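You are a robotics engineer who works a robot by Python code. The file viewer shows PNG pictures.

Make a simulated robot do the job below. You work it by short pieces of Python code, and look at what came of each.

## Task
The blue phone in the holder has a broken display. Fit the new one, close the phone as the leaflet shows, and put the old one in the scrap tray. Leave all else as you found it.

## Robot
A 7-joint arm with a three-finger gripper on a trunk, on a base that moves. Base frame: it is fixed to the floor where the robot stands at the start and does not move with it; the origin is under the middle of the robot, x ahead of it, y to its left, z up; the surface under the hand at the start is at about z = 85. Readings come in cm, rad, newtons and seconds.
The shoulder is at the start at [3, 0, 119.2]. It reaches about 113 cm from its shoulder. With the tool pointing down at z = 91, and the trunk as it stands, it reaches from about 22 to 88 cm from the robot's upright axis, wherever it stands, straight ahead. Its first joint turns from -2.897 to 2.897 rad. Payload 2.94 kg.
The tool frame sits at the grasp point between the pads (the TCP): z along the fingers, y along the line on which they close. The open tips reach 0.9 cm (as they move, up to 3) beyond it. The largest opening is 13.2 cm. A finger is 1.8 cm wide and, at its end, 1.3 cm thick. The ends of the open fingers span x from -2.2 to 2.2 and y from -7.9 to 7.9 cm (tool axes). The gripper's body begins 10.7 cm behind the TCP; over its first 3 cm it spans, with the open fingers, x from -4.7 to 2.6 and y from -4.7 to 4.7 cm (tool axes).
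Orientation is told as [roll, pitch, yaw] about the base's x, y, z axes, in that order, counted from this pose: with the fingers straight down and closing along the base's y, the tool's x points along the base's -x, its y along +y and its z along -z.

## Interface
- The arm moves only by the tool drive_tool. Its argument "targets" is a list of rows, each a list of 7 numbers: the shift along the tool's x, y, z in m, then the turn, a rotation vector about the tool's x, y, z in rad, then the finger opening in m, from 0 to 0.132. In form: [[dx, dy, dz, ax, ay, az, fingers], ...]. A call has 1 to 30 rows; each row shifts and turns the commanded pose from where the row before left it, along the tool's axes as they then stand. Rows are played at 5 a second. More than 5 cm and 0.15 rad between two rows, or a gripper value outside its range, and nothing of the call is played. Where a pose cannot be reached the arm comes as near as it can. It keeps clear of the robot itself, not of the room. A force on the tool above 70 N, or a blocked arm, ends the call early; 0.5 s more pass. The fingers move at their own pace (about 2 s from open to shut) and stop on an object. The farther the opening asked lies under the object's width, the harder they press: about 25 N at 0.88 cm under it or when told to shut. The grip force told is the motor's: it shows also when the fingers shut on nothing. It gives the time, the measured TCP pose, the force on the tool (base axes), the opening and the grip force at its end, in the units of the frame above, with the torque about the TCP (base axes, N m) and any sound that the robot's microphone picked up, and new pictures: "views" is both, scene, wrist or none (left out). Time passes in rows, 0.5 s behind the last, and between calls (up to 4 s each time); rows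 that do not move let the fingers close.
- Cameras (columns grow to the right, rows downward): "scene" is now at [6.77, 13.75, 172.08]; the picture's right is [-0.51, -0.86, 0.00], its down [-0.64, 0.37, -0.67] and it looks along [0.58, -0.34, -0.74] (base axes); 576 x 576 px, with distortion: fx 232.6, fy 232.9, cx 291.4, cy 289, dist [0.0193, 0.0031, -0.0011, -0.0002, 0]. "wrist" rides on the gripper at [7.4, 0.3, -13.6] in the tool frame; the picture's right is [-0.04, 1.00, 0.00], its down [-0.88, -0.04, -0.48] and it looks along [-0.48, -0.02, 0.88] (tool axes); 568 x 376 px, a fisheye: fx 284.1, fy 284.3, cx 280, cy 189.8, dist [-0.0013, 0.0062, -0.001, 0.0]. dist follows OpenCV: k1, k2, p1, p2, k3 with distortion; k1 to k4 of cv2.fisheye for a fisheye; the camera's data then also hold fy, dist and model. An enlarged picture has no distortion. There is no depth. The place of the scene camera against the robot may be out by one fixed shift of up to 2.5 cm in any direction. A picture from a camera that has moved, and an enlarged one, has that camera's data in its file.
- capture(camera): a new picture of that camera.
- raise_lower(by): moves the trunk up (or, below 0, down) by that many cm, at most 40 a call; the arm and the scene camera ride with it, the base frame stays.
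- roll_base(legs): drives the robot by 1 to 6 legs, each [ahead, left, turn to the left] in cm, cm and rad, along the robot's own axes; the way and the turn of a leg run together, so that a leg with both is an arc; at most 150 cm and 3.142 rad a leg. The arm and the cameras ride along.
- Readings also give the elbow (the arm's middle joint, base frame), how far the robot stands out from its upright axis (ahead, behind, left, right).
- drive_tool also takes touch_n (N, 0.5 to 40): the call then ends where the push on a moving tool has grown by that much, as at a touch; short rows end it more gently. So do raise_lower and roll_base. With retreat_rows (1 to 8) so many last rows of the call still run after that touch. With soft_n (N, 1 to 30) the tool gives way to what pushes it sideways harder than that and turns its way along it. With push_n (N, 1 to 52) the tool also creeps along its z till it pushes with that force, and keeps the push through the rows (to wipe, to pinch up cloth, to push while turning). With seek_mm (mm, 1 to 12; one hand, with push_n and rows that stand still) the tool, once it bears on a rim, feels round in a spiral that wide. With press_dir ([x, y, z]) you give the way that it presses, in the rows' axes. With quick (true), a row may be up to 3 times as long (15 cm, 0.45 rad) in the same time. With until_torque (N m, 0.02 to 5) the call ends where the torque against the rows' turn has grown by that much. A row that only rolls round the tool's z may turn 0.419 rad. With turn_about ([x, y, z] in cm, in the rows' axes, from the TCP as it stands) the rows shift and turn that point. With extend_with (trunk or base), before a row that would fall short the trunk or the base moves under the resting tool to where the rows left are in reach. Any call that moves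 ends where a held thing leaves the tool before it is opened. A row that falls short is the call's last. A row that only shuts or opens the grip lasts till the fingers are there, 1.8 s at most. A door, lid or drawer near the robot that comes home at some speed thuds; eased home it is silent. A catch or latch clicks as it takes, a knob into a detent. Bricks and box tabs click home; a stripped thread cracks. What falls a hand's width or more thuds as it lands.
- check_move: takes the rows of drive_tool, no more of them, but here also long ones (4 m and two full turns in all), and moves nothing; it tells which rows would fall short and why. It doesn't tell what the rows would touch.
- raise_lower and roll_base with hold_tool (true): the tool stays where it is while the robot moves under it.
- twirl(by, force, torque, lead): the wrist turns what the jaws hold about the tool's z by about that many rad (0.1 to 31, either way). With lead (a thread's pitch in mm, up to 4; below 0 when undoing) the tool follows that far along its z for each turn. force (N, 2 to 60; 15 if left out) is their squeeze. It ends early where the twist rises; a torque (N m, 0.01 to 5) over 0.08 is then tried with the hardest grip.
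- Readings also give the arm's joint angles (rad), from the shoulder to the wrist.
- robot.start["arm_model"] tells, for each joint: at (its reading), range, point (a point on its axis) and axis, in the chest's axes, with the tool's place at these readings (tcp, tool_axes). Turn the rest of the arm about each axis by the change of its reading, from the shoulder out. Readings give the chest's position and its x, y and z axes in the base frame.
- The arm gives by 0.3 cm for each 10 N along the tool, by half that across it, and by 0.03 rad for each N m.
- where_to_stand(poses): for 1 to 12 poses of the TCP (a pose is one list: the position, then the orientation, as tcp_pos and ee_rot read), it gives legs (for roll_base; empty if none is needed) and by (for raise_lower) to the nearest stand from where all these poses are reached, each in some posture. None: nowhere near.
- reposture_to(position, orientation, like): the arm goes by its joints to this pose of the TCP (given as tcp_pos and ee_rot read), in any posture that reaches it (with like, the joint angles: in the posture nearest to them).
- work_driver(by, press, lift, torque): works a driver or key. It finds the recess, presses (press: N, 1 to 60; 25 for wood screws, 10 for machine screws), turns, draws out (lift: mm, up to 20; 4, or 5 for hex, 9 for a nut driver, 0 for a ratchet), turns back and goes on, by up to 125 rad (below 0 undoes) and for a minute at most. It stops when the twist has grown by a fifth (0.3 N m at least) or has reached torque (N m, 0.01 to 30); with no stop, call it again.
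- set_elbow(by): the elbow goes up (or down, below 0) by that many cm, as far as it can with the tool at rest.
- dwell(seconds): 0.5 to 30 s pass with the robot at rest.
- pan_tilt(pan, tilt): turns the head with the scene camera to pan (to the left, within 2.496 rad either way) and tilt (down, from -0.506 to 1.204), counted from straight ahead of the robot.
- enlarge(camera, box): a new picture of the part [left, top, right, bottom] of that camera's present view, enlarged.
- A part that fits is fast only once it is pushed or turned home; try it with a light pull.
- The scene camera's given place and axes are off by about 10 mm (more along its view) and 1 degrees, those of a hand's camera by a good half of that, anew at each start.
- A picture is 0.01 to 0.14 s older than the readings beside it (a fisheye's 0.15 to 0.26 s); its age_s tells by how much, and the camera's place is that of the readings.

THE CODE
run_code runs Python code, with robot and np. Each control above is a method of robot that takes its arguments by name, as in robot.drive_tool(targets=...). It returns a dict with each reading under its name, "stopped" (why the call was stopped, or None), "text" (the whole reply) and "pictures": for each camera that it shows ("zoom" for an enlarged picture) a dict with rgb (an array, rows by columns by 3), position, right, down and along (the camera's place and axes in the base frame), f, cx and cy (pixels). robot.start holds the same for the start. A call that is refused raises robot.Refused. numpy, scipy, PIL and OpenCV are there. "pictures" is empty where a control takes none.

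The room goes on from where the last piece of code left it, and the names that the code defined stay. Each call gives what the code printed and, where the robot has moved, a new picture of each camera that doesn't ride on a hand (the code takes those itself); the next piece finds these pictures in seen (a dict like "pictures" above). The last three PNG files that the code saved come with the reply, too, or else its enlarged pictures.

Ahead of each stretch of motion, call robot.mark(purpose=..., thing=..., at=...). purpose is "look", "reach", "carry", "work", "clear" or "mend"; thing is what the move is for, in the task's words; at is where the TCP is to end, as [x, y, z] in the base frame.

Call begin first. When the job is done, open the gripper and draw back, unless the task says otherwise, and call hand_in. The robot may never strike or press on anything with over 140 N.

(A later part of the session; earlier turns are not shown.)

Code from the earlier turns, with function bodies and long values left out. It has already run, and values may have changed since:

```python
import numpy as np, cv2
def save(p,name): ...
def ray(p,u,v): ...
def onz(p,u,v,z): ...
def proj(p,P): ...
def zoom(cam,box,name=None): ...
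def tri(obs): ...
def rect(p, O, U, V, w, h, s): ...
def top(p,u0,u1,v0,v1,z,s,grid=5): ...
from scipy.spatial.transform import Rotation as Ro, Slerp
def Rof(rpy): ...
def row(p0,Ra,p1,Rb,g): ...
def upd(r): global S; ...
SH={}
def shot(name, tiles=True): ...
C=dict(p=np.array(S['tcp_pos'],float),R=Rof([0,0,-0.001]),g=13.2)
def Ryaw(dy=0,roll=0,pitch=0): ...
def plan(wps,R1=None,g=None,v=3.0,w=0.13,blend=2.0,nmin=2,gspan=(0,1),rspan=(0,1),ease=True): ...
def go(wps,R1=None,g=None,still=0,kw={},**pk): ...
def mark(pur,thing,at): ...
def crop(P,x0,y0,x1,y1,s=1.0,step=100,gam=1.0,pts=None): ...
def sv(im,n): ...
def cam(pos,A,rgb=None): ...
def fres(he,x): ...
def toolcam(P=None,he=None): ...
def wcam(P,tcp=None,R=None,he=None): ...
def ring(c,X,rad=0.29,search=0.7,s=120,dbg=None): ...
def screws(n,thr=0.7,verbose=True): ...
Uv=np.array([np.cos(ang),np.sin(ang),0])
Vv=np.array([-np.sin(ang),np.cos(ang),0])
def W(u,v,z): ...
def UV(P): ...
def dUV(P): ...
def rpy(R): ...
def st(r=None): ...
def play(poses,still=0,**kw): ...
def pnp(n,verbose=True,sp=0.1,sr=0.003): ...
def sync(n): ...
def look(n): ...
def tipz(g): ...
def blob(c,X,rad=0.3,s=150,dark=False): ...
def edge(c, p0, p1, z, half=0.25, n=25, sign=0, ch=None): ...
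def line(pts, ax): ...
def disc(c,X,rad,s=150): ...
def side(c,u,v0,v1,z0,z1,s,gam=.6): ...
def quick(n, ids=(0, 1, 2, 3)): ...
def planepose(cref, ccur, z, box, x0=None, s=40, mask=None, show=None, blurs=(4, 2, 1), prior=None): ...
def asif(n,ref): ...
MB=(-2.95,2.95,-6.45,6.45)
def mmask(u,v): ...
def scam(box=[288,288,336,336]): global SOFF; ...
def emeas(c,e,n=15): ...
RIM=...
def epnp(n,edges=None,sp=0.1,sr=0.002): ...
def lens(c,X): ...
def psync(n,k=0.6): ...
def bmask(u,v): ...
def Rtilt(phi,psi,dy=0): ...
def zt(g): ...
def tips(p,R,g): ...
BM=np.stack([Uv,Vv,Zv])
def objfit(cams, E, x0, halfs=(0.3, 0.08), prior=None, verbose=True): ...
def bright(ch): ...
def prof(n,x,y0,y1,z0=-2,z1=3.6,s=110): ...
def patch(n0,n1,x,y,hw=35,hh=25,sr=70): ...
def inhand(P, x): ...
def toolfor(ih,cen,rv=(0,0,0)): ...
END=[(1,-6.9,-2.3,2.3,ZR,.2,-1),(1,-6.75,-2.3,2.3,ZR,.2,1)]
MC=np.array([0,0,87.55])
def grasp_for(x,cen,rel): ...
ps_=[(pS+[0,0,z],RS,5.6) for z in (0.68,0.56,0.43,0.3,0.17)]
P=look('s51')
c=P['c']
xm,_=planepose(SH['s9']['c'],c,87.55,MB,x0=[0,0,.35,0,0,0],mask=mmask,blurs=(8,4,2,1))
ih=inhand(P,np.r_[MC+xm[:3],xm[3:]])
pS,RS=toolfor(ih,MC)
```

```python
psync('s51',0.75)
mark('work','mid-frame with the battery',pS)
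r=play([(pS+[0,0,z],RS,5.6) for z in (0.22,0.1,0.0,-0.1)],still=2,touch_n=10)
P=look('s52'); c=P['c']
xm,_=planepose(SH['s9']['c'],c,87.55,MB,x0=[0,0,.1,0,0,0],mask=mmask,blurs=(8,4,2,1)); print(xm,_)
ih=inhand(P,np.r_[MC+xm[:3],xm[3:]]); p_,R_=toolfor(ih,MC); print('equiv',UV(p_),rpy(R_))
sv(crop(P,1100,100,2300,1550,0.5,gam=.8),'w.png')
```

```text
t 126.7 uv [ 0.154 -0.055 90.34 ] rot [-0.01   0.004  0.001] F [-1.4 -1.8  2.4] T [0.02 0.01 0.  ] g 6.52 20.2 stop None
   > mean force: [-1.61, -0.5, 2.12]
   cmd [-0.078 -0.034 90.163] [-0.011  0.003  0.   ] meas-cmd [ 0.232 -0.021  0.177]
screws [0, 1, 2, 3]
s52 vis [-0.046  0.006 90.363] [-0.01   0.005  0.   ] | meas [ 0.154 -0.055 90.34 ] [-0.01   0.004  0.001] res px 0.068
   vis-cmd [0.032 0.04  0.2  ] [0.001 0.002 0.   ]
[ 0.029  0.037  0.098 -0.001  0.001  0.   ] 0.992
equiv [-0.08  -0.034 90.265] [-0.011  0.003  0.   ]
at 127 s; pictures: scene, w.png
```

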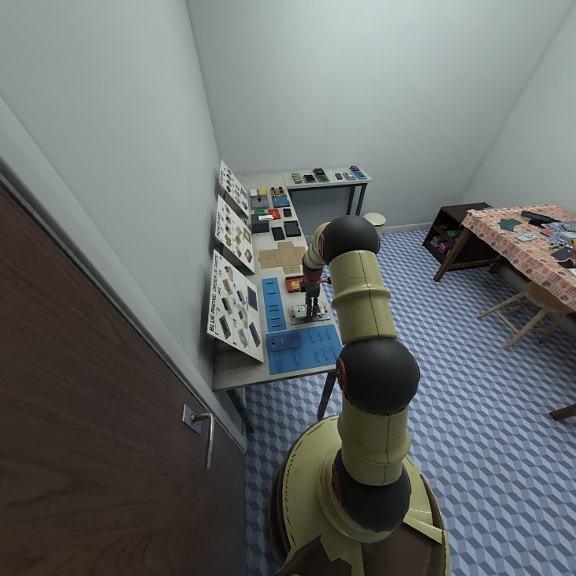

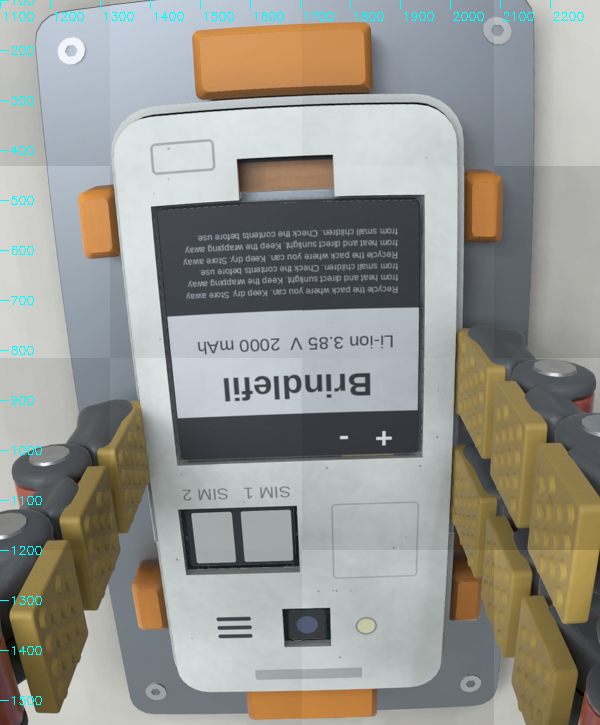

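```python
p1=C['p']-0.05*Uv-0.035*Vv
r=play([(p1+[0,0,z],RS,5.6) for z in (0,-0.15,-0.3,-0.45,-0.6)],still=2,touch_n=25)
P=look('s53'); c=P['c']
xm,_=planepose(SH['s9']['c'],c,87.55,MB,x0=[0,0,.05,0,0,0],mask=mmask,blurs=(8,4,2,1)); print(xm,_)
ih=inhand(P,np.r_[MC+xm[:3],xm[3:]]); p_,R_=toolfor(ih,MC); print('equiv',UV(p_),rpy(R_))
sv(crop(P,1100,100,2300,1550,0.6,gam=.8),'w.png')
```

```text
t 128.3 uv [ 0.024 -0.053 90.3  ] rot [-0.012  0.006 -0.001] F [-2.7 -0.3 15.6] T [-0.01  0.1   0.01] g 6.52 20.6 stop None
   > mean force: [-2.32, 0.75, 14.85]
   > heard: snap
   cmd [-0.128 -0.069 89.563] [-0.011  0.003  0.   ] meas-cmd [0.152 0.017 0.737]
screws [0, 1, 2, 3]
s53 vis [-0.074 -0.025 90.261] [-0.011  0.006 -0.001] | meas [ 0.024 -0.053 90.3  ] [-0.012  0.006 -0.001] res px 0.22400000000000003
   vis-cmd [0.054 0.045 0.698] [ 0.     0.003 -0.001]
[-0.001  0.001 -0.003 -0.001 -0.    -0.001] 0.992
equiv [-0.073 -0.028 90.264] [-0.011  0.005  0.   ]
at 128 s; pictures: scene, w.png
```

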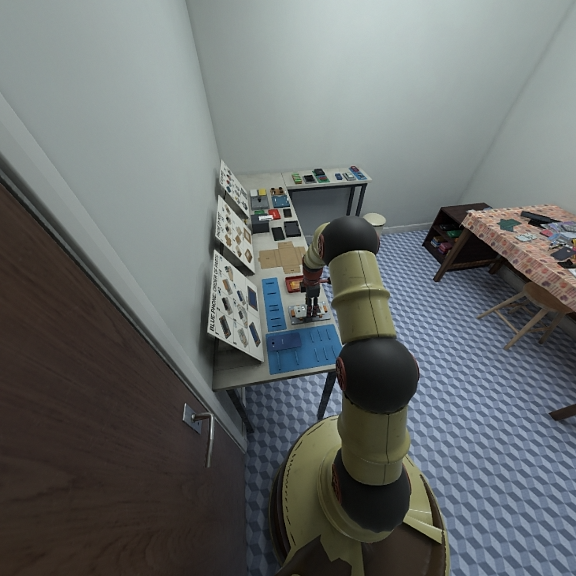

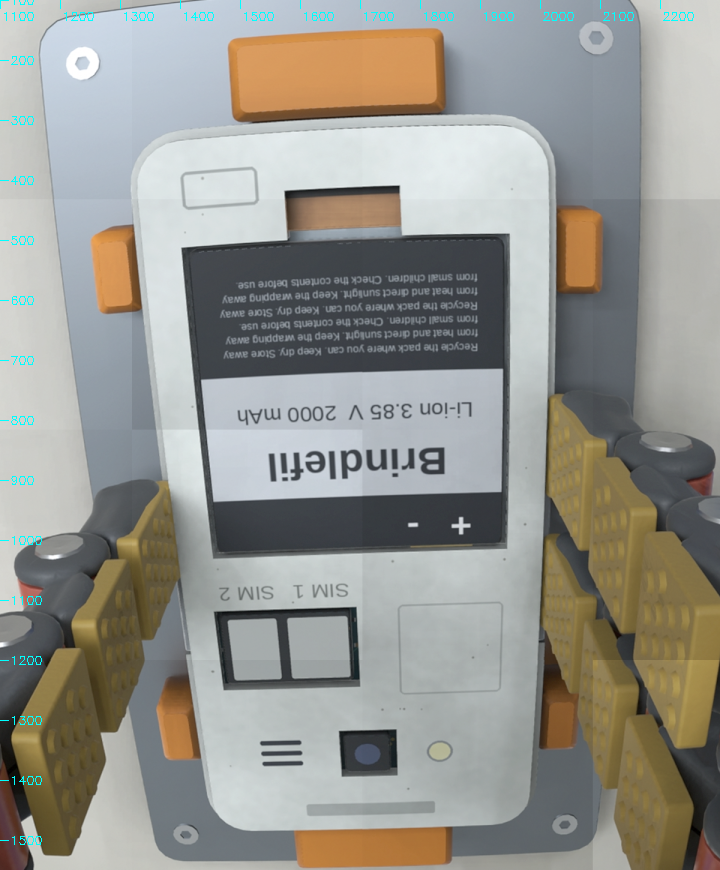

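```python
p1=W(-0.11,-0.04,90.35)
r=play([(p1+[0,0,z],RS,5.6) for z in (-0.5,-0.25,-0.1,0)],still=3)
P=look('s54'); c=P['c']
print(planepose(SH['s9']['c'],c,87.55,MB,mask=mmask,blurs=(4,2,1)))
print('battery',planepose(SH['s9']['c'],c,87.48,(-2.3,2.3,-4.6,0.25),blurs=(6,3,1.5,1)))
sv(crop(P,1100,100,2300,1550,0.3,gam=.8),'w.png')
```

```text
t 129.8 uv [ 0.012 -0.132 90.3  ] rot [-0.01   0.006  0.001] F [ 0.6  0.4 -0.2] T [ 0.03 -0.04  0.01] g 6.52 20.2 stop None
   > mean force: [0.35, -0.11, 0.25]
   > heard: pop
   cmd [-0.11 -0.04 90.35] [-0.011  0.003  0.   ] meas-cmd [ 0.122 -0.092 -0.05 ]
screws [0, 1, 2, 3]
s54 vis [-0.129 -0.013 90.383] [-0.009  0.006  0.   ] | meas [ 0.012 -0.132 90.3  ] [-0.01   0.006  0.001] res px 0.144
   vis-cmd [-0.019  0.027  0.033] [ 0.002  0.003 -0.   ]
(array([-0.058,  0.013,  0.113,  0.001,  0.001, -0.   ]), np.float64(0.992))
battery (array([-0.059,  0.021,  0.116,  0.001,  0.001, -0.002]), np.float64(0.999))
at 130 s; pictures: scene, w.png
```

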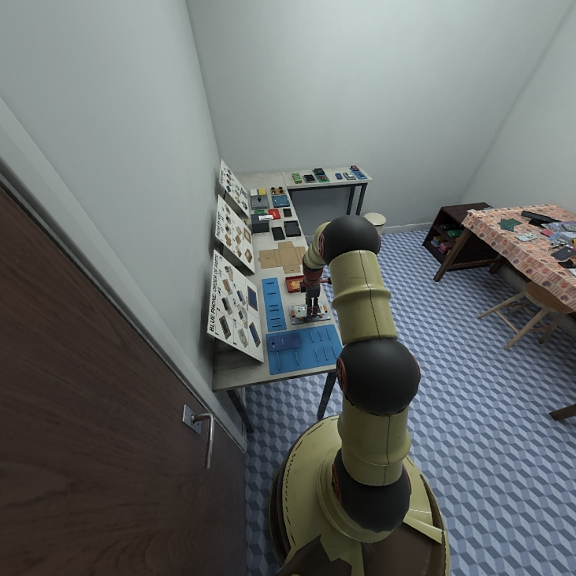

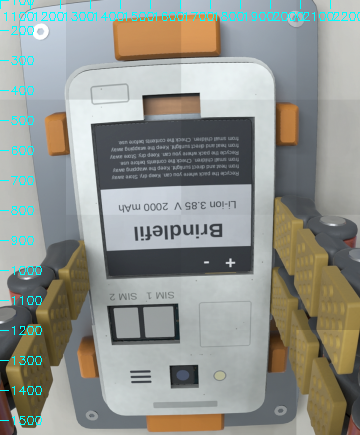

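```python
mark('mend','mid-frame with the battery',pS)
pS2=W(-0.085,-0.055,90.235)
r=play([(pS2+[0,0,z],RS,5.6) for z in (0.35,0.75,1.05,1.1,0.9,0.65,0.5,0.38,0.28)],still=2)
P=quick('s55'); c=P['c']
def partpose(P,ih):
    return np.r_[UV(P['tcpv']+P['Rv']@ih[0]),Ro.from_matrix(BM@P['Rv']@ih[1]).as_rotvec()]
print(partpose(P,ih)-np.r_[MC,0,0,0])
```

```text
t 132.1 uv [ 0.014 -0.11  90.49 ] rot [-0.01   0.006  0.001] F [-0.4  0.1 -0.6] T [0.03 0.   0.01] g 6.52 20.3 stop None
   > mean force: [-0.31, 0.18, -0.42]
   cmd [-0.085 -0.055 90.515] [-0.011  0.003  0.   ] meas-cmd [ 0.099 -0.055 -0.025]
screws [0, 1, 2, 3]
s55 vis [-0.066 -0.076 90.545] [-0.007  0.005  0.   ] | meas [ 0.014 -0.11  90.49 ] [-0.01   0.006  0.001] res px 0.10400000000000001
   vis-cmd [ 0.019 -0.021  0.03 ] [0.004 0.002 0.   ]
[-0.002 -0.048  0.281  0.     0.003  0.   ]
at 132 s; pictures: scene, w.png
```

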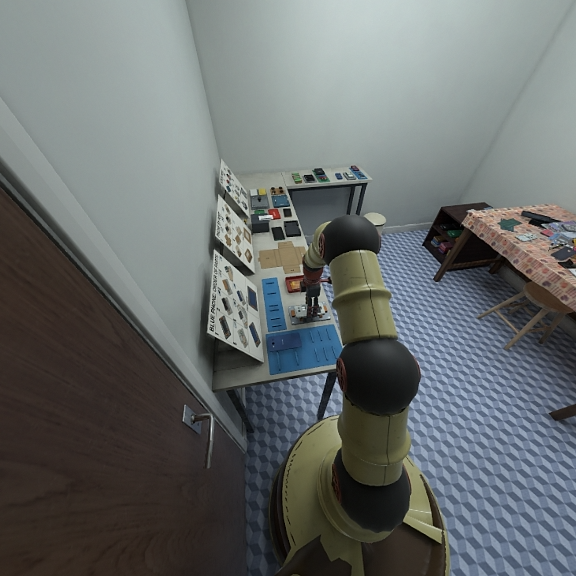

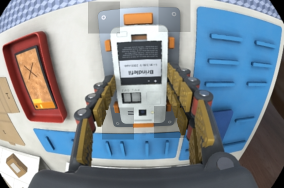

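```python
mark('work','mid-frame with the battery',pS)
pS2=W(-0.10,-0.04,90.235)
r=play([(pS2+[0,0,z],RS,5.6) for z in (0.15,0,-0.2,-0.4,-0.6,-0.8,-1.0)],still=2,touch_n=30)
r=play([(pS2+[0,0,z],RS,5.6) for z in (-0.75,-0.5,-0.3,-0.15,-0.08)],still=4)
P=quick('s56'); print(partpose(P,ih)-np.r_[MC,0,0,0])
```

```text
t 134.1 uv [ 0.03  -0.233 90.24 ] rot [-0.009  0.008 -0.   ] F [-4.9 -1.  20.9] T [-0.04  0.2   0.  ] g 6.52 20.7 stop None
   > mean force: [-4.15, 1.57, 20.95]
   > heard: snap
   cmd [-0.1   -0.04  89.235] [-0.011  0.003  0.   ] meas-cmd [ 0.13  -0.193  1.005]
t 136.2 uv [ 0.021 -0.236 90.27 ] rot [-0.009  0.008 -0.   ] F [0.5 0.6 4.5] T [-0.05  0.21  0.02] g 6.46 24.2 stop None
   > mean force: [1.39, 0.08, 2.78]
   cmd [-0.1   -0.04  90.155] [-0.011  0.003  0.   ] meas-cmd [ 0.121 -0.196  0.115]
screws [0, 1, 2, 3]
s56 vis [-0.099 -0.028 90.333] [-0.014  0.007  0.   ] | meas [ 0.021 -0.236 90.27 ] [-0.009  0.008 -0.   ] res px 0.30000000000000004
   vis-cmd [0.001 0.012 0.178] [-0.003  0.004  0.   ]
[-0.017 -0.005  0.07  -0.002 -0.004  0.   ]
at 136 s; pictures: scene, w.png
```

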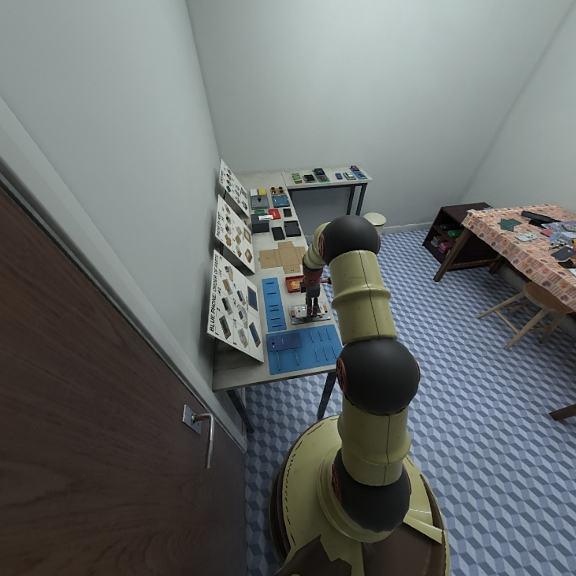

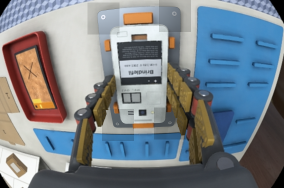

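```python
P=look('s57'); c=P['c']
x1,_=planepose(SH['s9']['c'],c,87.55,MB,mask=mmask,blurs=(4,2,1)); print(x1,_)
if abs(x1[2])<0.03:
    p1=C['p'].copy()+0.02*Uv
    r=play([(p1+[0,0,z],RS,5.6) for z in (0.05,0.1,0.14,0.18,0.21)],still=5)
    P=look('s58'); c=P['c']
    print(planepose(SH['s9']['c'],c,87.55,MB,mask=mmask,blurs=(4,2,1)))
sv(crop(P,1100,100,2300,1550,0.4,gam=.8),'w.png')
```

```text
screws [0, 1, 2, 3]
s57 vis [-0.097 -0.027 90.336] [-0.014  0.007  0.   ] | meas [ 0.021 -0.236 90.27 ] [-0.009  0.008 -0.   ] res px 0.264
   vis-cmd [0.003 0.013 0.181] [-0.003  0.004  0.   ]
[-0.027 -0.003  0.062  0.001 -0.006 -0.001] 0.994
at 136 s; pictures: w.png
```

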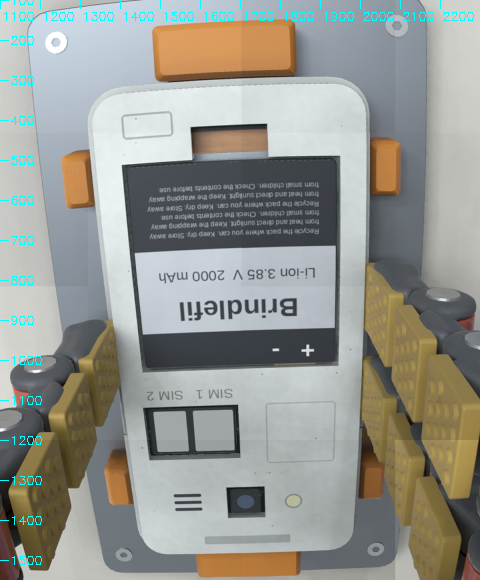

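```python
c=SH['s57']['c']
for n in ('s9','s53','s57'):
    c=SH[n]['c']; print(n,[round(float(np.median(emeas(c,e[:5]+(.07,)+e[6:])[:,e[0]])),3) for e in (RIM[0],RIM[1],END[0])])
mark('clear','mid-frame with the battery',pS)
r=play([(C['p'],RS,7.1)],still=1)
P=look('s58'); c=P['c']
print(planepose(SH['s9']['c'],c,87.55,MB,mask=mmask,blurs=(4,2,1)))
print('battery',planepose(SH['s9']['c'],c,87.48,(-2.3,2.3,-4.6,0.25),blurs=(6,3,1.5,1)))
print([round(float(np.median(emeas(c,e[:5]+(.07,)+e[6:])[:,e[0]])),3) for e in (RIM[0],RIM[1],END[0])])
sv(crop(P,1100,100,2300,1550,0.5,gam=.8),'w.png')
```

```text
s9 [-3.406, 3.398, -6.906]
s53 [-3.41, 3.394, -6.906]
s57 [-3.406, 3.398, -6.902]
t 137.8 uv [ 0.026 -0.277 90.25 ] rot [-0.01   0.004 -0.001] F [-0.3  0.3 -1.1] T [ 0.04 -0.01  0.  ] g 7.09 0.1 stop None
   > mean force: [0.84, 0.16, 0.28]
   > heard: pop
   cmd [-0.1   -0.04  90.155] [-0.011  0.003  0.   ] meas-cmd [ 0.126 -0.237  0.095]
screws [0, 1, 2, 3]
s58 vis [-0.066 -0.06  90.263] [-0.011  0.005  0.001] | meas [ 0.026 -0.277 90.25 ] [-0.01   0.004 -0.001] res px 0.1
   vis-cmd [ 0.034 -0.02   0.108] [0.001 0.002 0.001]
(array([ 0.008, -0.008,  0.115,  0.003, -0.001, -0.003]), np.float64(0.992))
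battery (array([-0.002,  0.001,  0.109,  0.003, -0.   , -0.004]), np.float64(0.999))
[-3.406, 3.394, -6.906]
at 138 s; pictures: scene, w.png
```

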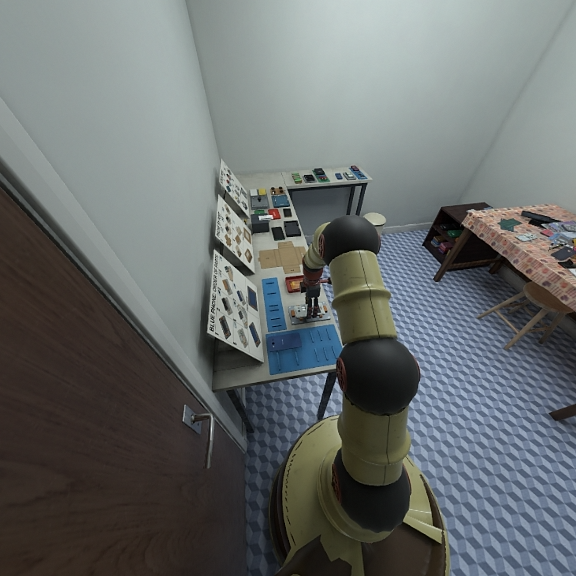

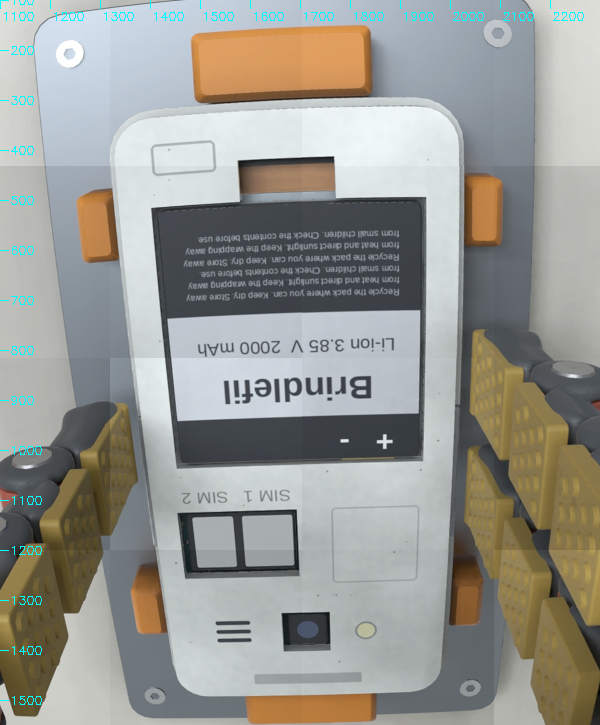

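```python
psync('s58',0.6)
mark('work','mid-frame with the battery',W(0,0,90.7))
RL=Ryaw(0)
ps_=[(W(-0.05,-0.03,90.6),RS,7.1),(W(0,0,91.05),RL,7.1),(W(0,0,91.2),RL,4.8),(W(0,0,91.2),RL,4.8),(W(0,0,91.2),RL,4.8)]
r=play(ps_)
r=play([(W(0,0,z),RL,4.8) for z in (91.0,90.75,90.5,90.3,90.1,89.9)],still=2,touch_n=28)
P=look('s59'); c=P['c']
def mmask2(u,v): return mmask(u,v)&~((abs(u)>2.2)&(v>-2.6))
print(planepose(SH['s9']['c'],c,87.55,MB,mask=mmask2,blurs=(4,2,1)))
sv(crop(P,1100,100,2300,1550,0.5,gam=.8),'w.png')
```

```text
t 139.0 uv [-0.009 -0.023 91.02 ] rot [-0.001  0.005  0.001] F [0.5 0.4 0.6] T [-0.01  0.01 -0.02] g 4.79 0.0 stop None
   > mean force: [-0.09, -0.64, 0.26]
   cmd [ 0.   0.  91.2] [0. 0. 0.] meas-cmd [-0.009 -0.023 -0.18 ]
t 140.7 uv [ 0.04  -0.068 90.75 ] rot [ 0.004  0.003 -0.   ] F [-3.6 -2.5 18. ] T [0.06 0.35 0.02] g 4.93 2.0 stop None
   > mean force: [-4.49, -0.69, 17.11]
   > heard: snap
   cmd [ 0.   0.  89.9] [0. 0. 0.] meas-cmd [ 0.04  -0.068  0.85 ]
screws [1, 2, 3]
s59 vis [ 0.026  0.029 90.713] [0.004 0.003 0.001] | meas [ 0.04  -0.068 90.75 ] [ 0.004  0.003 -0.   ] res px 0.068
   vis-cmd [0.026 0.029 0.813] [0.004 0.003 0.001]
(array([ 0.005,  0.003,  0.001, -0.001,  0.   , -0.003]), np.float64(0.994))
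at 141 s; pictures: scene, w.png
```

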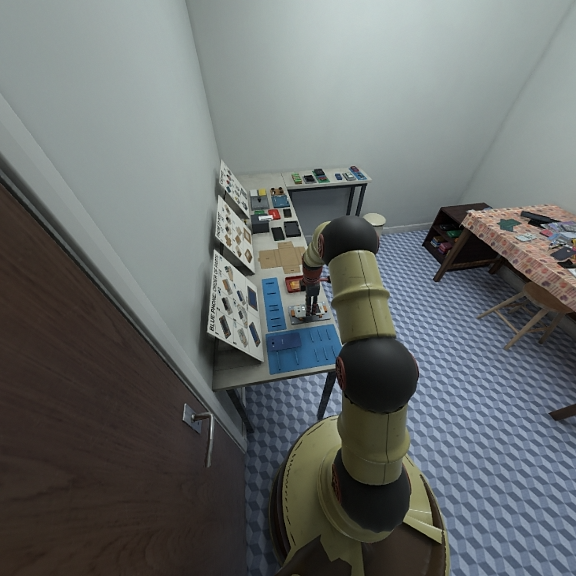

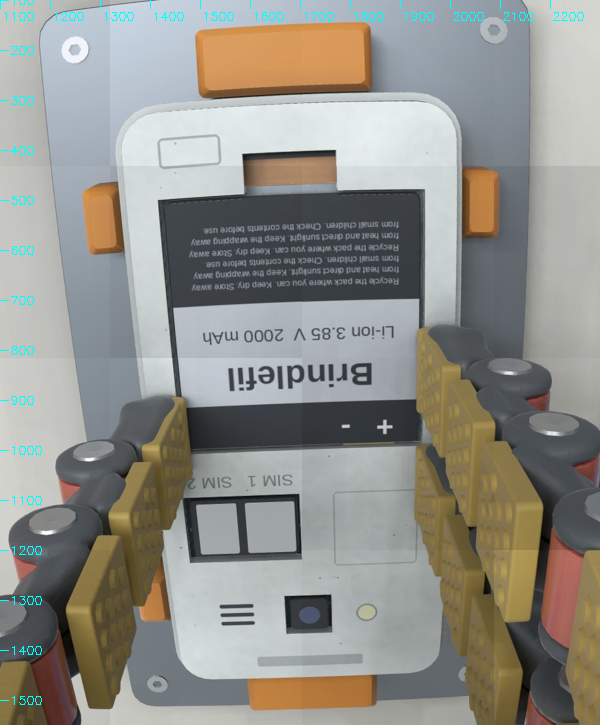

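```python
mark('clear','mid-frame with the battery',W(-0.3,0.3,92.6))
r=go([W(0,0,91.4),W(-0.3,0.3,92.6)],RL,7.7,v=0.8,blend=0.5,gspan=(0.6,1),still=3)
P=look('s60'); c=P['c']
print(planepose(SH['s9']['c'],c,87.55,MB,mask=mmask,blurs=(4,2,1)))
print('battery',planepose(SH['s9']['c'],c,87.48,(-2.3,2.3,-4.6,0.25),blurs=(6,3,1.5,1)))
zoom('scene',[288,288,336,336],'z1.png');
sv(np.hstack([top(SH[n]['c'],-4.5,4.5,-7.5,7.5,87.55,50,0) for n in ('s9','s60')]),'w.png')
```

```text
t 142.4 uv [-0.239  0.317 92.5  ] rot [-0.002  0.003  0.001] F [-0.7 -0.7 -0.5] T [0.02 0.03 0.  ] g 7.67 0.1 stop None
   > mean force: [-0.08, 0.26, -0.37]
   cmd [-0.3  0.3 92.6] [0. 0. 0.] meas-cmd [ 0.061  0.017 -0.1  ]
screws [0, 1, 2, 3]
s60 vis [-0.278  0.438 92.51 ] [-0.003  0.004  0.001] | meas [-0.239  0.317 92.5  ] [-0.002  0.003  0.001] res px 0.10400000000000001
   vis-cmd [ 0.022  0.138 -0.09 ] [-0.003  0.004  0.001]
(array([-0.001, -0.003,  0.011, -0.001,  0.   , -0.003]), np.float64(0.99))
battery (array([-0.007,  0.005,  0.019, -0.001,  0.002, -0.004]), np.float64(0.995))
at 142 s; pictures: scene, z1.png, w.png
```

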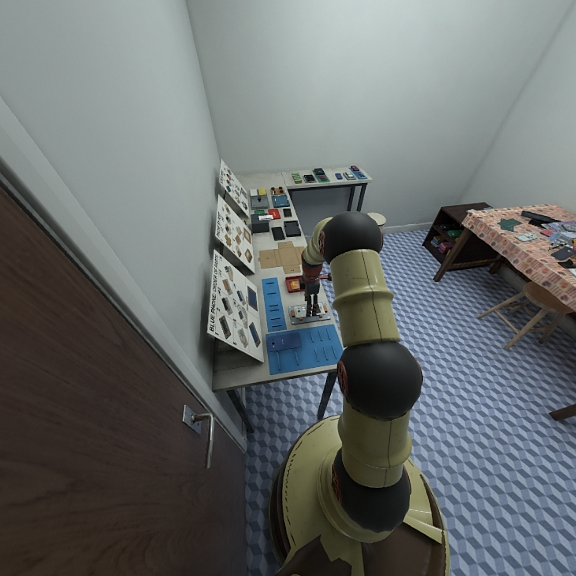

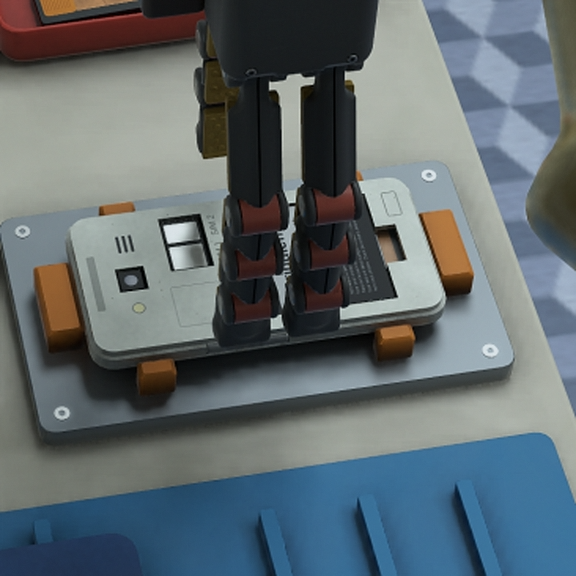

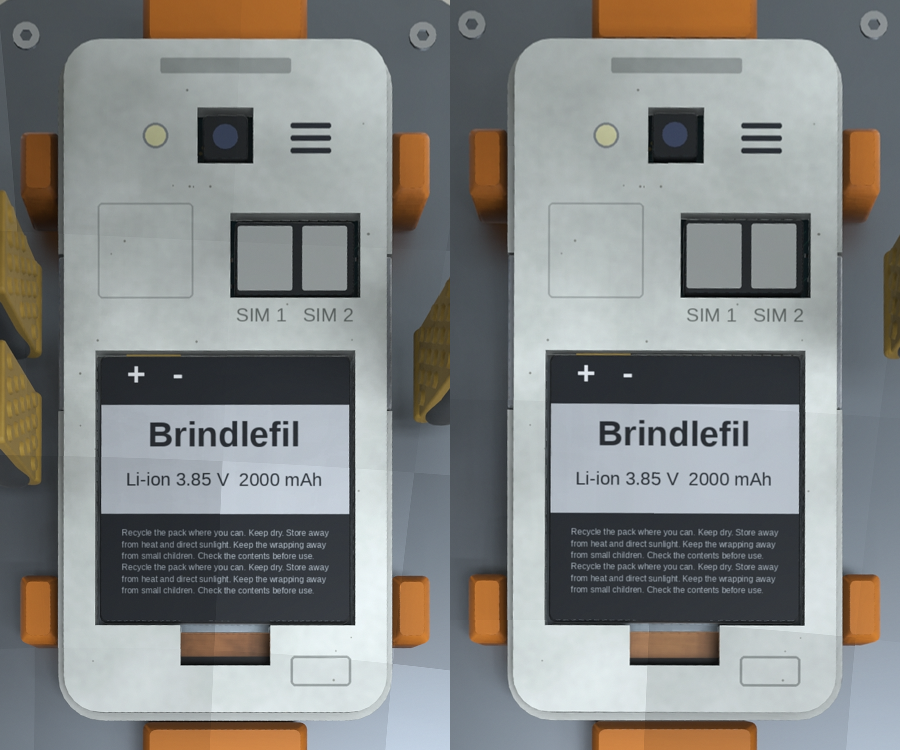

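```python
psync('s60',0.5)
CC=np.array([0,0,87.66]); CB=(-3.0,3.0,-6.3,6.3); xc=np.array([-13.439,13.643,-1.732,0,-0.049,-0.001])
def cmask(u,v): return ~((abs(u)<.8)&(abs(v-4.8)<.8))
pC,RC=grasp_for(xc,CC,(0,0,90.33-87.66)); print(UV(pC),rpy(RC))
mark('reach','back cover of the blue phone',pC)
r=go([pC+[0,0,3.2],pC+[0,0,0.02]],RC,7.7,v=2.4,blend=2.2,rspan=(0,0.8),still=2)
P=look('s61'); c=P['c']
xc,_=planepose(SH['s3']['c'],c,87.66,CB,x0=xc,mask=cmask,blurs=(6,3,1.5,1)); print(xc,_)
ih=inhand(P,np.r_[CC+xc[:3],xc[3:]]); pS,RS=toolfor(ih,CC); print('equiv',UV(pS),rpy(RS))
sv(crop(P,1100,100,2300,1550,0.4,gam=.8),'w.png')
```

```text
[-13.57   13.643  88.595] [-0.049 -0.    -0.001]
t 146.0 uv [-13.452  13.418  88.54 ] rot [-0.05  -0.004 -0.002] F [-0.1 -0.   0.3] T [0.02 0.01 0.  ] g 7.67 0.0 stop None
   > mean force: [0.01, 0.0, -0.4]
   cmd [-13.57   13.643  88.615] [-0.049 -0.    -0.001] meas-cmd [ 0.118 -0.225 -0.075]
screws [0, 1]
s61 vis [-13.619  13.568  88.557] [-0.051 -0.004 -0.002] | meas [-13.452  13.418  88.54 ] [-0.05  -0.004 -0.002] res px 0.08000000000000002
   vis-cmd [-0.049 -0.075 -0.057] [-0.003 -0.004 -0.001]
[-13.417  13.645  -1.765   0.002  -0.051  -0.001] 0.98
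equiv [-0.066 -0.071 90.33 ] [-0.001 -0.002 -0.001]
at 146 s; pictures: scene, w.png
```

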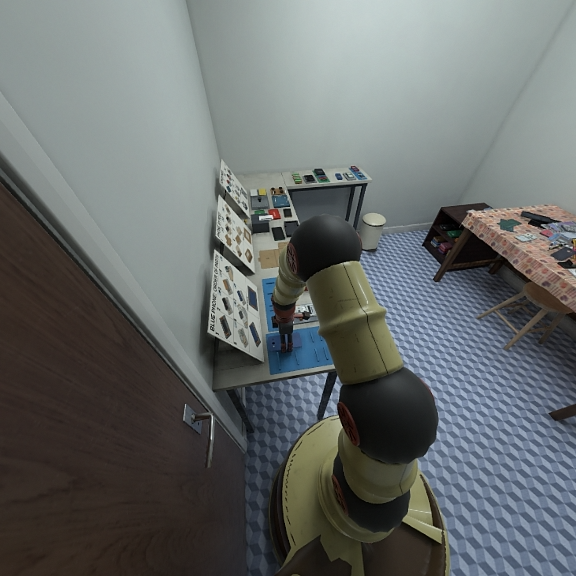

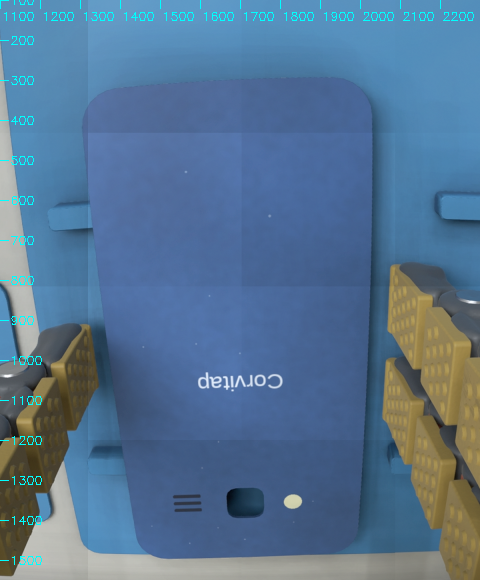

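```python
r=play([(C['p'],C['R'],6.0)])
P=look('s62'); c=P['c']
xc,_=planepose(SH['s3']['c'],c,87.66,CB,x0=xc,mask=cmask,blurs=(6,3,1.5,1)); print(xc,_)
ih=inhand(P,np.r_[CC+xc[:3],xc[3:]]); pS,RS=toolfor(ih,CC); print('equiv',UV(pS),rpy(RS))
sv(crop(P,1100,100,2300,1550,0.4,gam=.8),'w.png')
```

```text
t 147.6 uv [-13.5    13.432  88.53 ] rot [-0.048 -0.004 -0.004] F [ 0.8 -0.6  0.1] T [-0.   -0.02 -0.01] g 6.79 19.6 stop None
   > mean force: [-0.12, 0.1, 0.26]
   cmd [-13.57   13.643  88.615] [-0.049 -0.    -0.001] meas-cmd [ 0.069 -0.211 -0.085]
screws [0, 1]
s62 vis [-13.57   13.543  88.582] [-0.05  -0.004 -0.002] | meas [-13.5    13.432  88.53 ] [-0.048 -0.004 -0.004] res px 0.048
   vis-cmd [-0.001 -0.1   -0.033] [-0.001 -0.004 -0.001]
[-13.426  13.715  -1.737   0.002  -0.05   -0.001] 0.97
equiv [-0.011 -0.166 90.323] [ 0.    -0.002 -0.001]
at 148 s; pictures: scene, w.png
```

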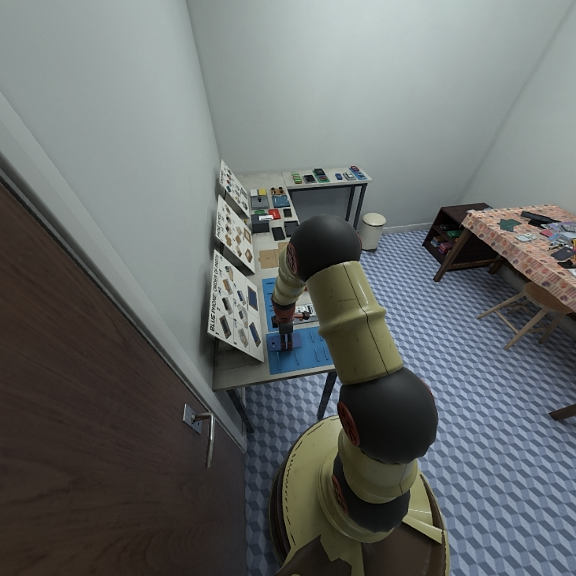

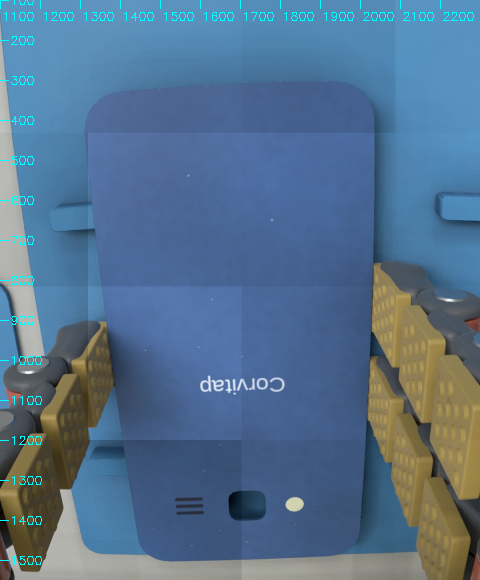

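```python
psync('s62',0.4)
mark('carry','back cover of the blue phone',pS)
r=go([C['p']+[0,0,3.5],pS+[0,0,2.0],pS+[0,0,0.55]],RS,6.0,v=2.1,blend=1.8,rspan=(0.1,0.8),still=2)
P=look('s63'); c=P['c']
xc,_=planepose(SH['s3']['c'],c,87.66,CB,x0=partpose(P,ih)-np.r_[CC,0,0,0],mask=cmask,blurs=(6,3,1.5,1)); print(xc,_)
ih=inhand(P,np.r_[CC+xc[:3],xc[3:]]); pS,RS=toolfor(ih,CC); print('equiv',UV(pS),rpy(RS))
sv(crop(P,1100,100,2300,1550,0.4,gam=.8),'w.png')
```

```text
t 151.7 uv [ 0.028 -0.201 90.88 ] rot [-0.001  0.     0.002] F [-0.3 -0.   0.3] T [-0.01 -0.03 -0.02] g 6.79 19.9 stop None
   > mean force: [-0.11, 0.44, -0.21]
   cmd [-0.011 -0.166 90.873] [ 0.    -0.002 -0.001] meas-cmd [ 0.039 -0.035  0.007]
screws [0, 1, 2, 3]
s63 vis [-0.026 -0.214 90.912] [-0.001 -0.001  0.001] | meas [ 0.028 -0.201 90.88 ] [-0.001  0.     0.002] res px 0.15600000000000003
   vis-cmd [-0.015 -0.048  0.039] [-0.001  0.001  0.002]
[-0.013 -0.048  0.585 -0.001 -0.     0.002] 0.972
equiv [-0.013 -0.168 90.327] [-0.001 -0.002 -0.001]
at 152 s; pictures: scene, w.png
```

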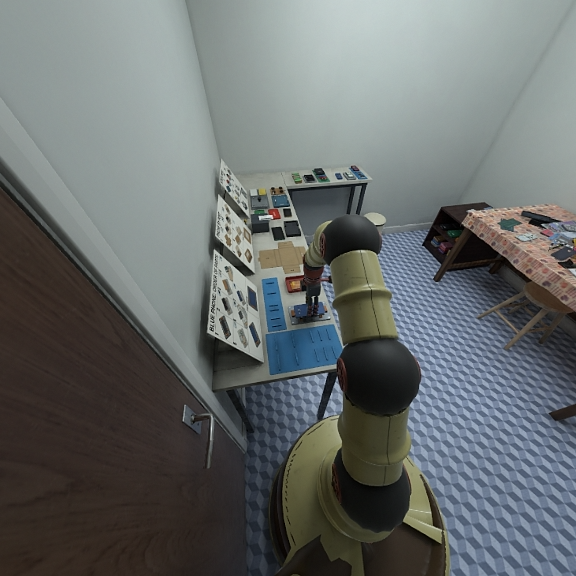

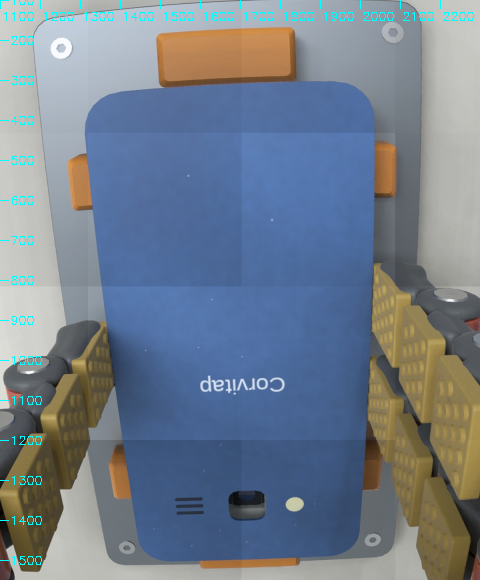

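```python
psync('s63',0.6)
r=play([(pS+[0,0,z],RS,6.0) for z in (0.45,0.33,0.2,0.08)],still=3)
def cov(n):
    global P,xc,ih
    P=look(n); c=P['c']
    xc,q=planepose(SH['s3']['c'],c,87.66,CB,x0=partpose(P,ih)-np.r_[CC,0,0,0],mask=cmask,blurs=(6,3,1.5,1)); print('cover',xc,q)
    ih=inhand(P,np.r_[CC+xc[:3],xc[3:]]); p_,R_=toolfor(ih,CC); print('equiv',UV(p_),rpy(R_))
    sv(crop(P,1100,100,2300,1550,0.4,gam=.8),'w.png')
cov('s64')
```

```text
t 153.3 uv [ 0.031 -0.125 90.38 ] rot [-0.001 -0.002 -0.003] F [ 0.8 -1.6  1.7] T [-0.09 -0.07 -0.01] g 6.79 20.0 stop None
   > mean force: [0.92, -0.91, 0.53]
   cmd [-0.013 -0.168 90.407] [-0.001 -0.002 -0.001] meas-cmd [ 0.043  0.043 -0.027]
screws [0, 1, 2, 3]
s64 vis [-0.052 -0.137 90.445] [-0.002 -0.001 -0.001] | meas [ 0.031 -0.125 90.38 ] [-0.001 -0.002 -0.003] res px 0.144
   vis-cmd [-0.039  0.032  0.038] [-0.001  0.    -0.   ]
cover [-0.037  0.026  0.122 -0.001 -0.002 -0.001] 0.971
equiv [-0.01  -0.165 90.323] [ 0.001 -0.002 -0.001]
at 153 s; pictures: scene, w.png
```

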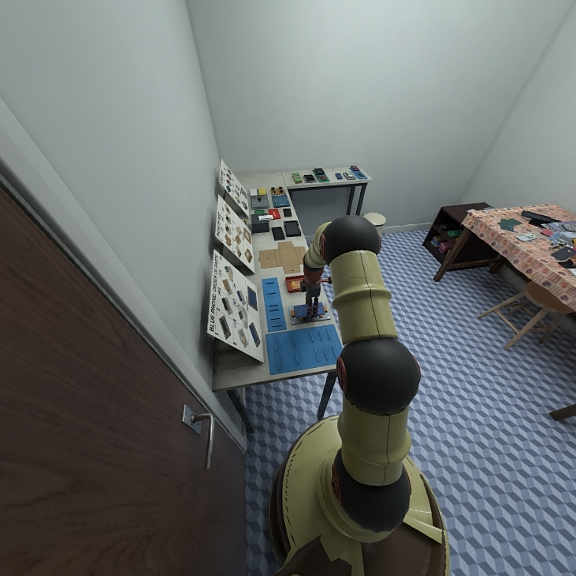

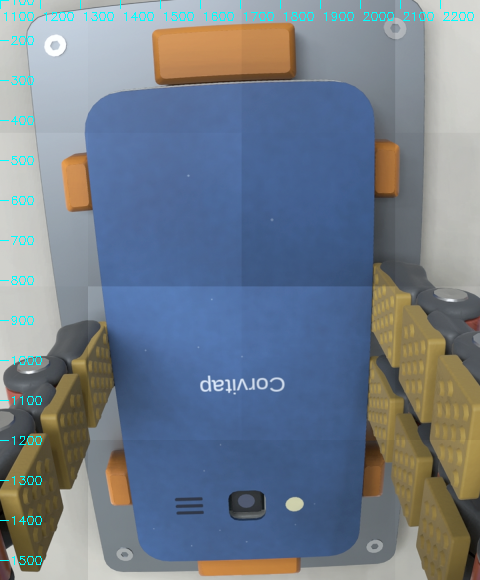

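```python
mark('work','back cover of the blue phone',pS)
pS3=pS+0.03*Uv-0.03*Vv
r=play([(pS3+[0,0,z]+0.12*z*Uv,RS,6.0) for z in (-0.05,-0.25,-0.45,-0.65,-0.8)],still=2,touch_n=26)
cov('s65')
```

```text
t 154.9 uv [ 0.043 -0.185 90.28 ] rot [-0.001 -0.002 -0.003] F [-0.5 -2.5 14.7] T [ 0.02  0.09 -0.06] g 6.79 19.8 stop None
   > mean force: [-1.4, -1.86, 15.25]
   > heard: snap
   cmd [-0.079 -0.198 89.527] [-0.001 -0.002 -0.001] meas-cmd [0.122 0.014 0.753]
screws [0, 1, 2, 3]
s65 vis [-0.017 -0.161 90.318] [-0.002 -0.002 -0.003] | meas [ 0.043 -0.185 90.28 ] [-0.001 -0.002 -0.003] res px 0.15200000000000002
   vis-cmd [0.062 0.037 0.791] [-0.001 -0.    -0.002]
cover [ 0.001  0.    -0.004 -0.    -0.    -0.001] 0.959
equiv [-0.016 -0.162 90.323] [-0.001 -0.002 -0.002]
at 155 s; pictures: scene, w.png
```

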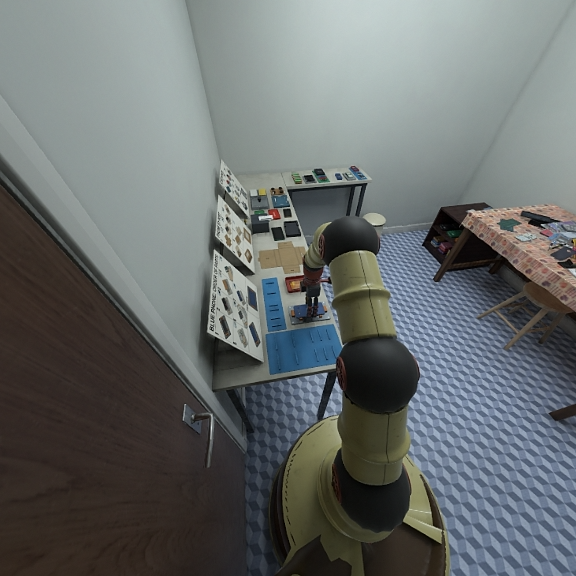

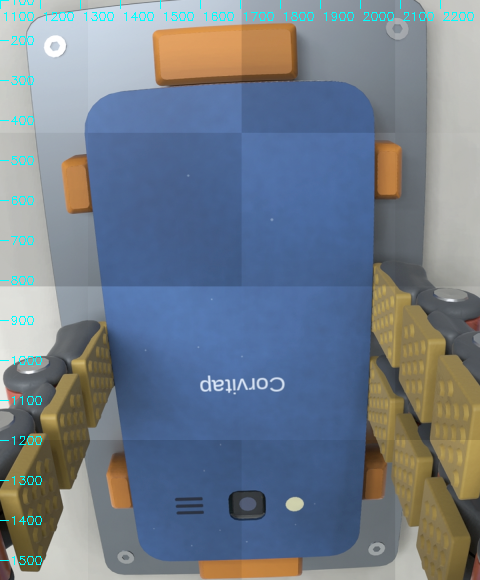

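```python
pS4=pS+0.01*Uv-0.05*Vv
r=play([(pS4+[0,0,z]+0.12*z*Uv,RS,6.0) for z in (-0.62,-0.44,-0.28,-0.16,-0.08,-0.03)],still=4)
print(r.keys())
fz=r['mean force'][2] if 'mean force' in r else r['wrist_force'][2]
if 'pop' not in r['text'] and fz>-1.0:
    dz=min(0.14,(fz+1.5)/20)
    r=play([(C['p']+[0,0,dz*f_],RS,6.0) for f_ in (0.5,1.0)],still=4)
cov('s66')
```

```text
t 157.0 uv [ 0.034 -0.188 90.29 ] rot [-0.001 -0.002 -0.003] F [3.1 0.4 0.3] T [ 0.01 -0.04 -0.02] g 6.79 19.5 stop None
   > mean force: [2.33, -0.68, -0.1]
   cmd [-0.006 -0.218 90.297] [-0.001 -0.002 -0.001] meas-cmd [ 0.04   0.03  -0.007]
dict_keys(['stopped', 'text', 't', 'tcp_pos', 'ee_rot', 'wrist_force', 'mean force', 'torque', 'gripper_width', 'gripper_force', 'joint angles', 'elbow', "joints allow a turn about the tool's z of", 'trunk travel left (down, up)', 'robot x, y, heading', 'stands out', 'chest position', 'chest axes', 'head pan, tilt', 'pictures'])
t 158.3 uv [ 0.034 -0.188 90.29 ] rot [-0.001 -0.002 -0.003] F [ 2.1  0.4 -0.9] T [-0.    0.01 -0.05] g 6.79 19.8 stop None
   > mean force: [3.75, -0.46, -0.69]
   cmd [-0.006 -0.218 90.367] [-0.001 -0.002 -0.001] meas-cmd [ 0.04   0.03  -0.077]
screws [0, 1, 2, 3]
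s66 vis [-0.018 -0.158 90.325] [-0.002 -0.002 -0.003] | meas [ 0.034 -0.188 90.29 ] [-0.001 -0.002 -0.003] res px 0.068
   vis-cmd [-0.012  0.06  -0.042] [-0.001 -0.001 -0.002]
cover [-0.     0.001 -0.001  0.    -0.    -0.001] 0.966
equiv [-0.017 -0.159 90.326] [-0.001 -0.002 -0.003]
at 158 s; pictures: scene, w.png
```

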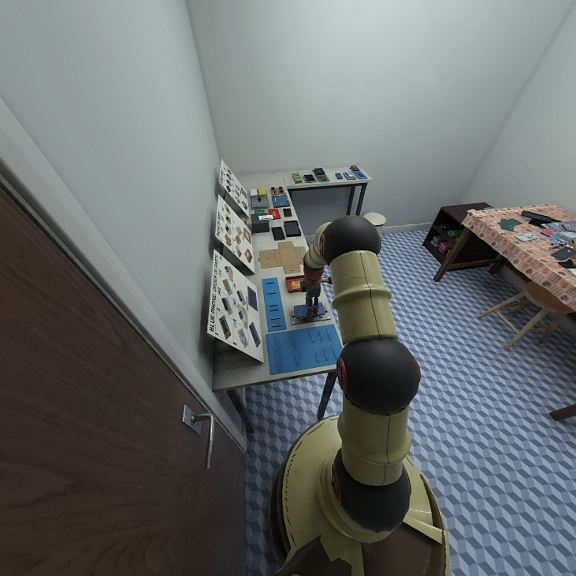

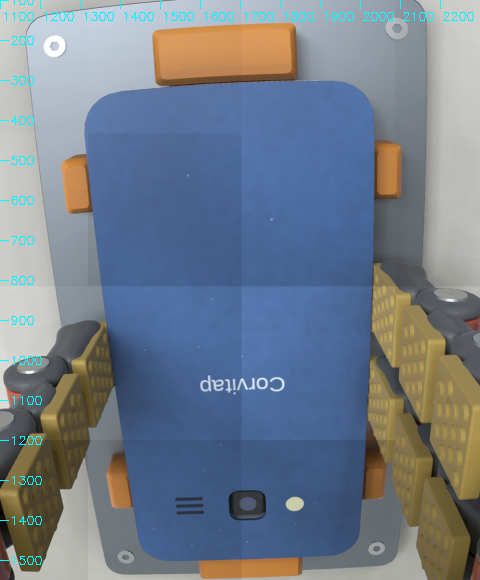

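```python
pE=W(-4,0,102)
mark('clear','blue phone',pE)
r=play([(C['p'],C['R'],8.2)])
r=go([C['p']+[0,0,5],pE],g=9.5,v=2.6,blend=3,gspan=(0.2,1),still=2)
P=look('s67'); c=P['c']
print('cover',planepose(SH['s3']['c'],c,87.66,CB,mask=lambda u,v:cmask(u,v),blurs=(6,3,1.5)))
sv(np.hstack([top(SH[n]['c'],-7,27,-11,10,87.2,26,5) for n in ('s2','s67')]),'z2.png')
zoom('scene',[250,240,370,380],'z1.png');
```

```text
t 159.5 uv [-0.024 -0.232 90.31 ] rot [ 0.001 -0.004 -0.003] F [-0.7  0.2  0.1] T [-0.02 -0.01  0.02] g 8.24 0.0 stop None
   > mean force: [1.56, -0.28, -0.11]
   cmd [-0.006 -0.218 90.367] [-0.001 -0.002 -0.001] meas-cmd [-0.018 -0.014 -0.057]
t 161.5 uv [ -3.972   0.003 101.87 ] rot [ 0.001 -0.004 -0.003] F [-0.3 -0.8 -0.3] T [ 0.02  0.02 -0.02] g 9.52 0.0 stop None
   > mean force: [-0.06, -0.05, -0.07]
   cmd [ -4.   0. 102.] [-0.001 -0.002 -0.001] meas-cmd [ 0.028  0.003 -0.13 ]
screws [0, 1, 2, 3]
s67 vis [ -4.078   0.154 101.96 ] [ 0.001 -0.005 -0.003] | meas [ -3.972   0.003 101.87 ] [ 0.001 -0.004 -0.003] res px 0.31200000000000006
   vis-cmd [-0.078  0.154 -0.04 ] [ 0.002 -0.003 -0.002]
cover (array([ 0.001, -0.014,  0.018,  0.006,  0.005,  0.001]), np.float64(0.977))
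at 162 s; pictures: scene, w.png, z2.png, z1.png
```

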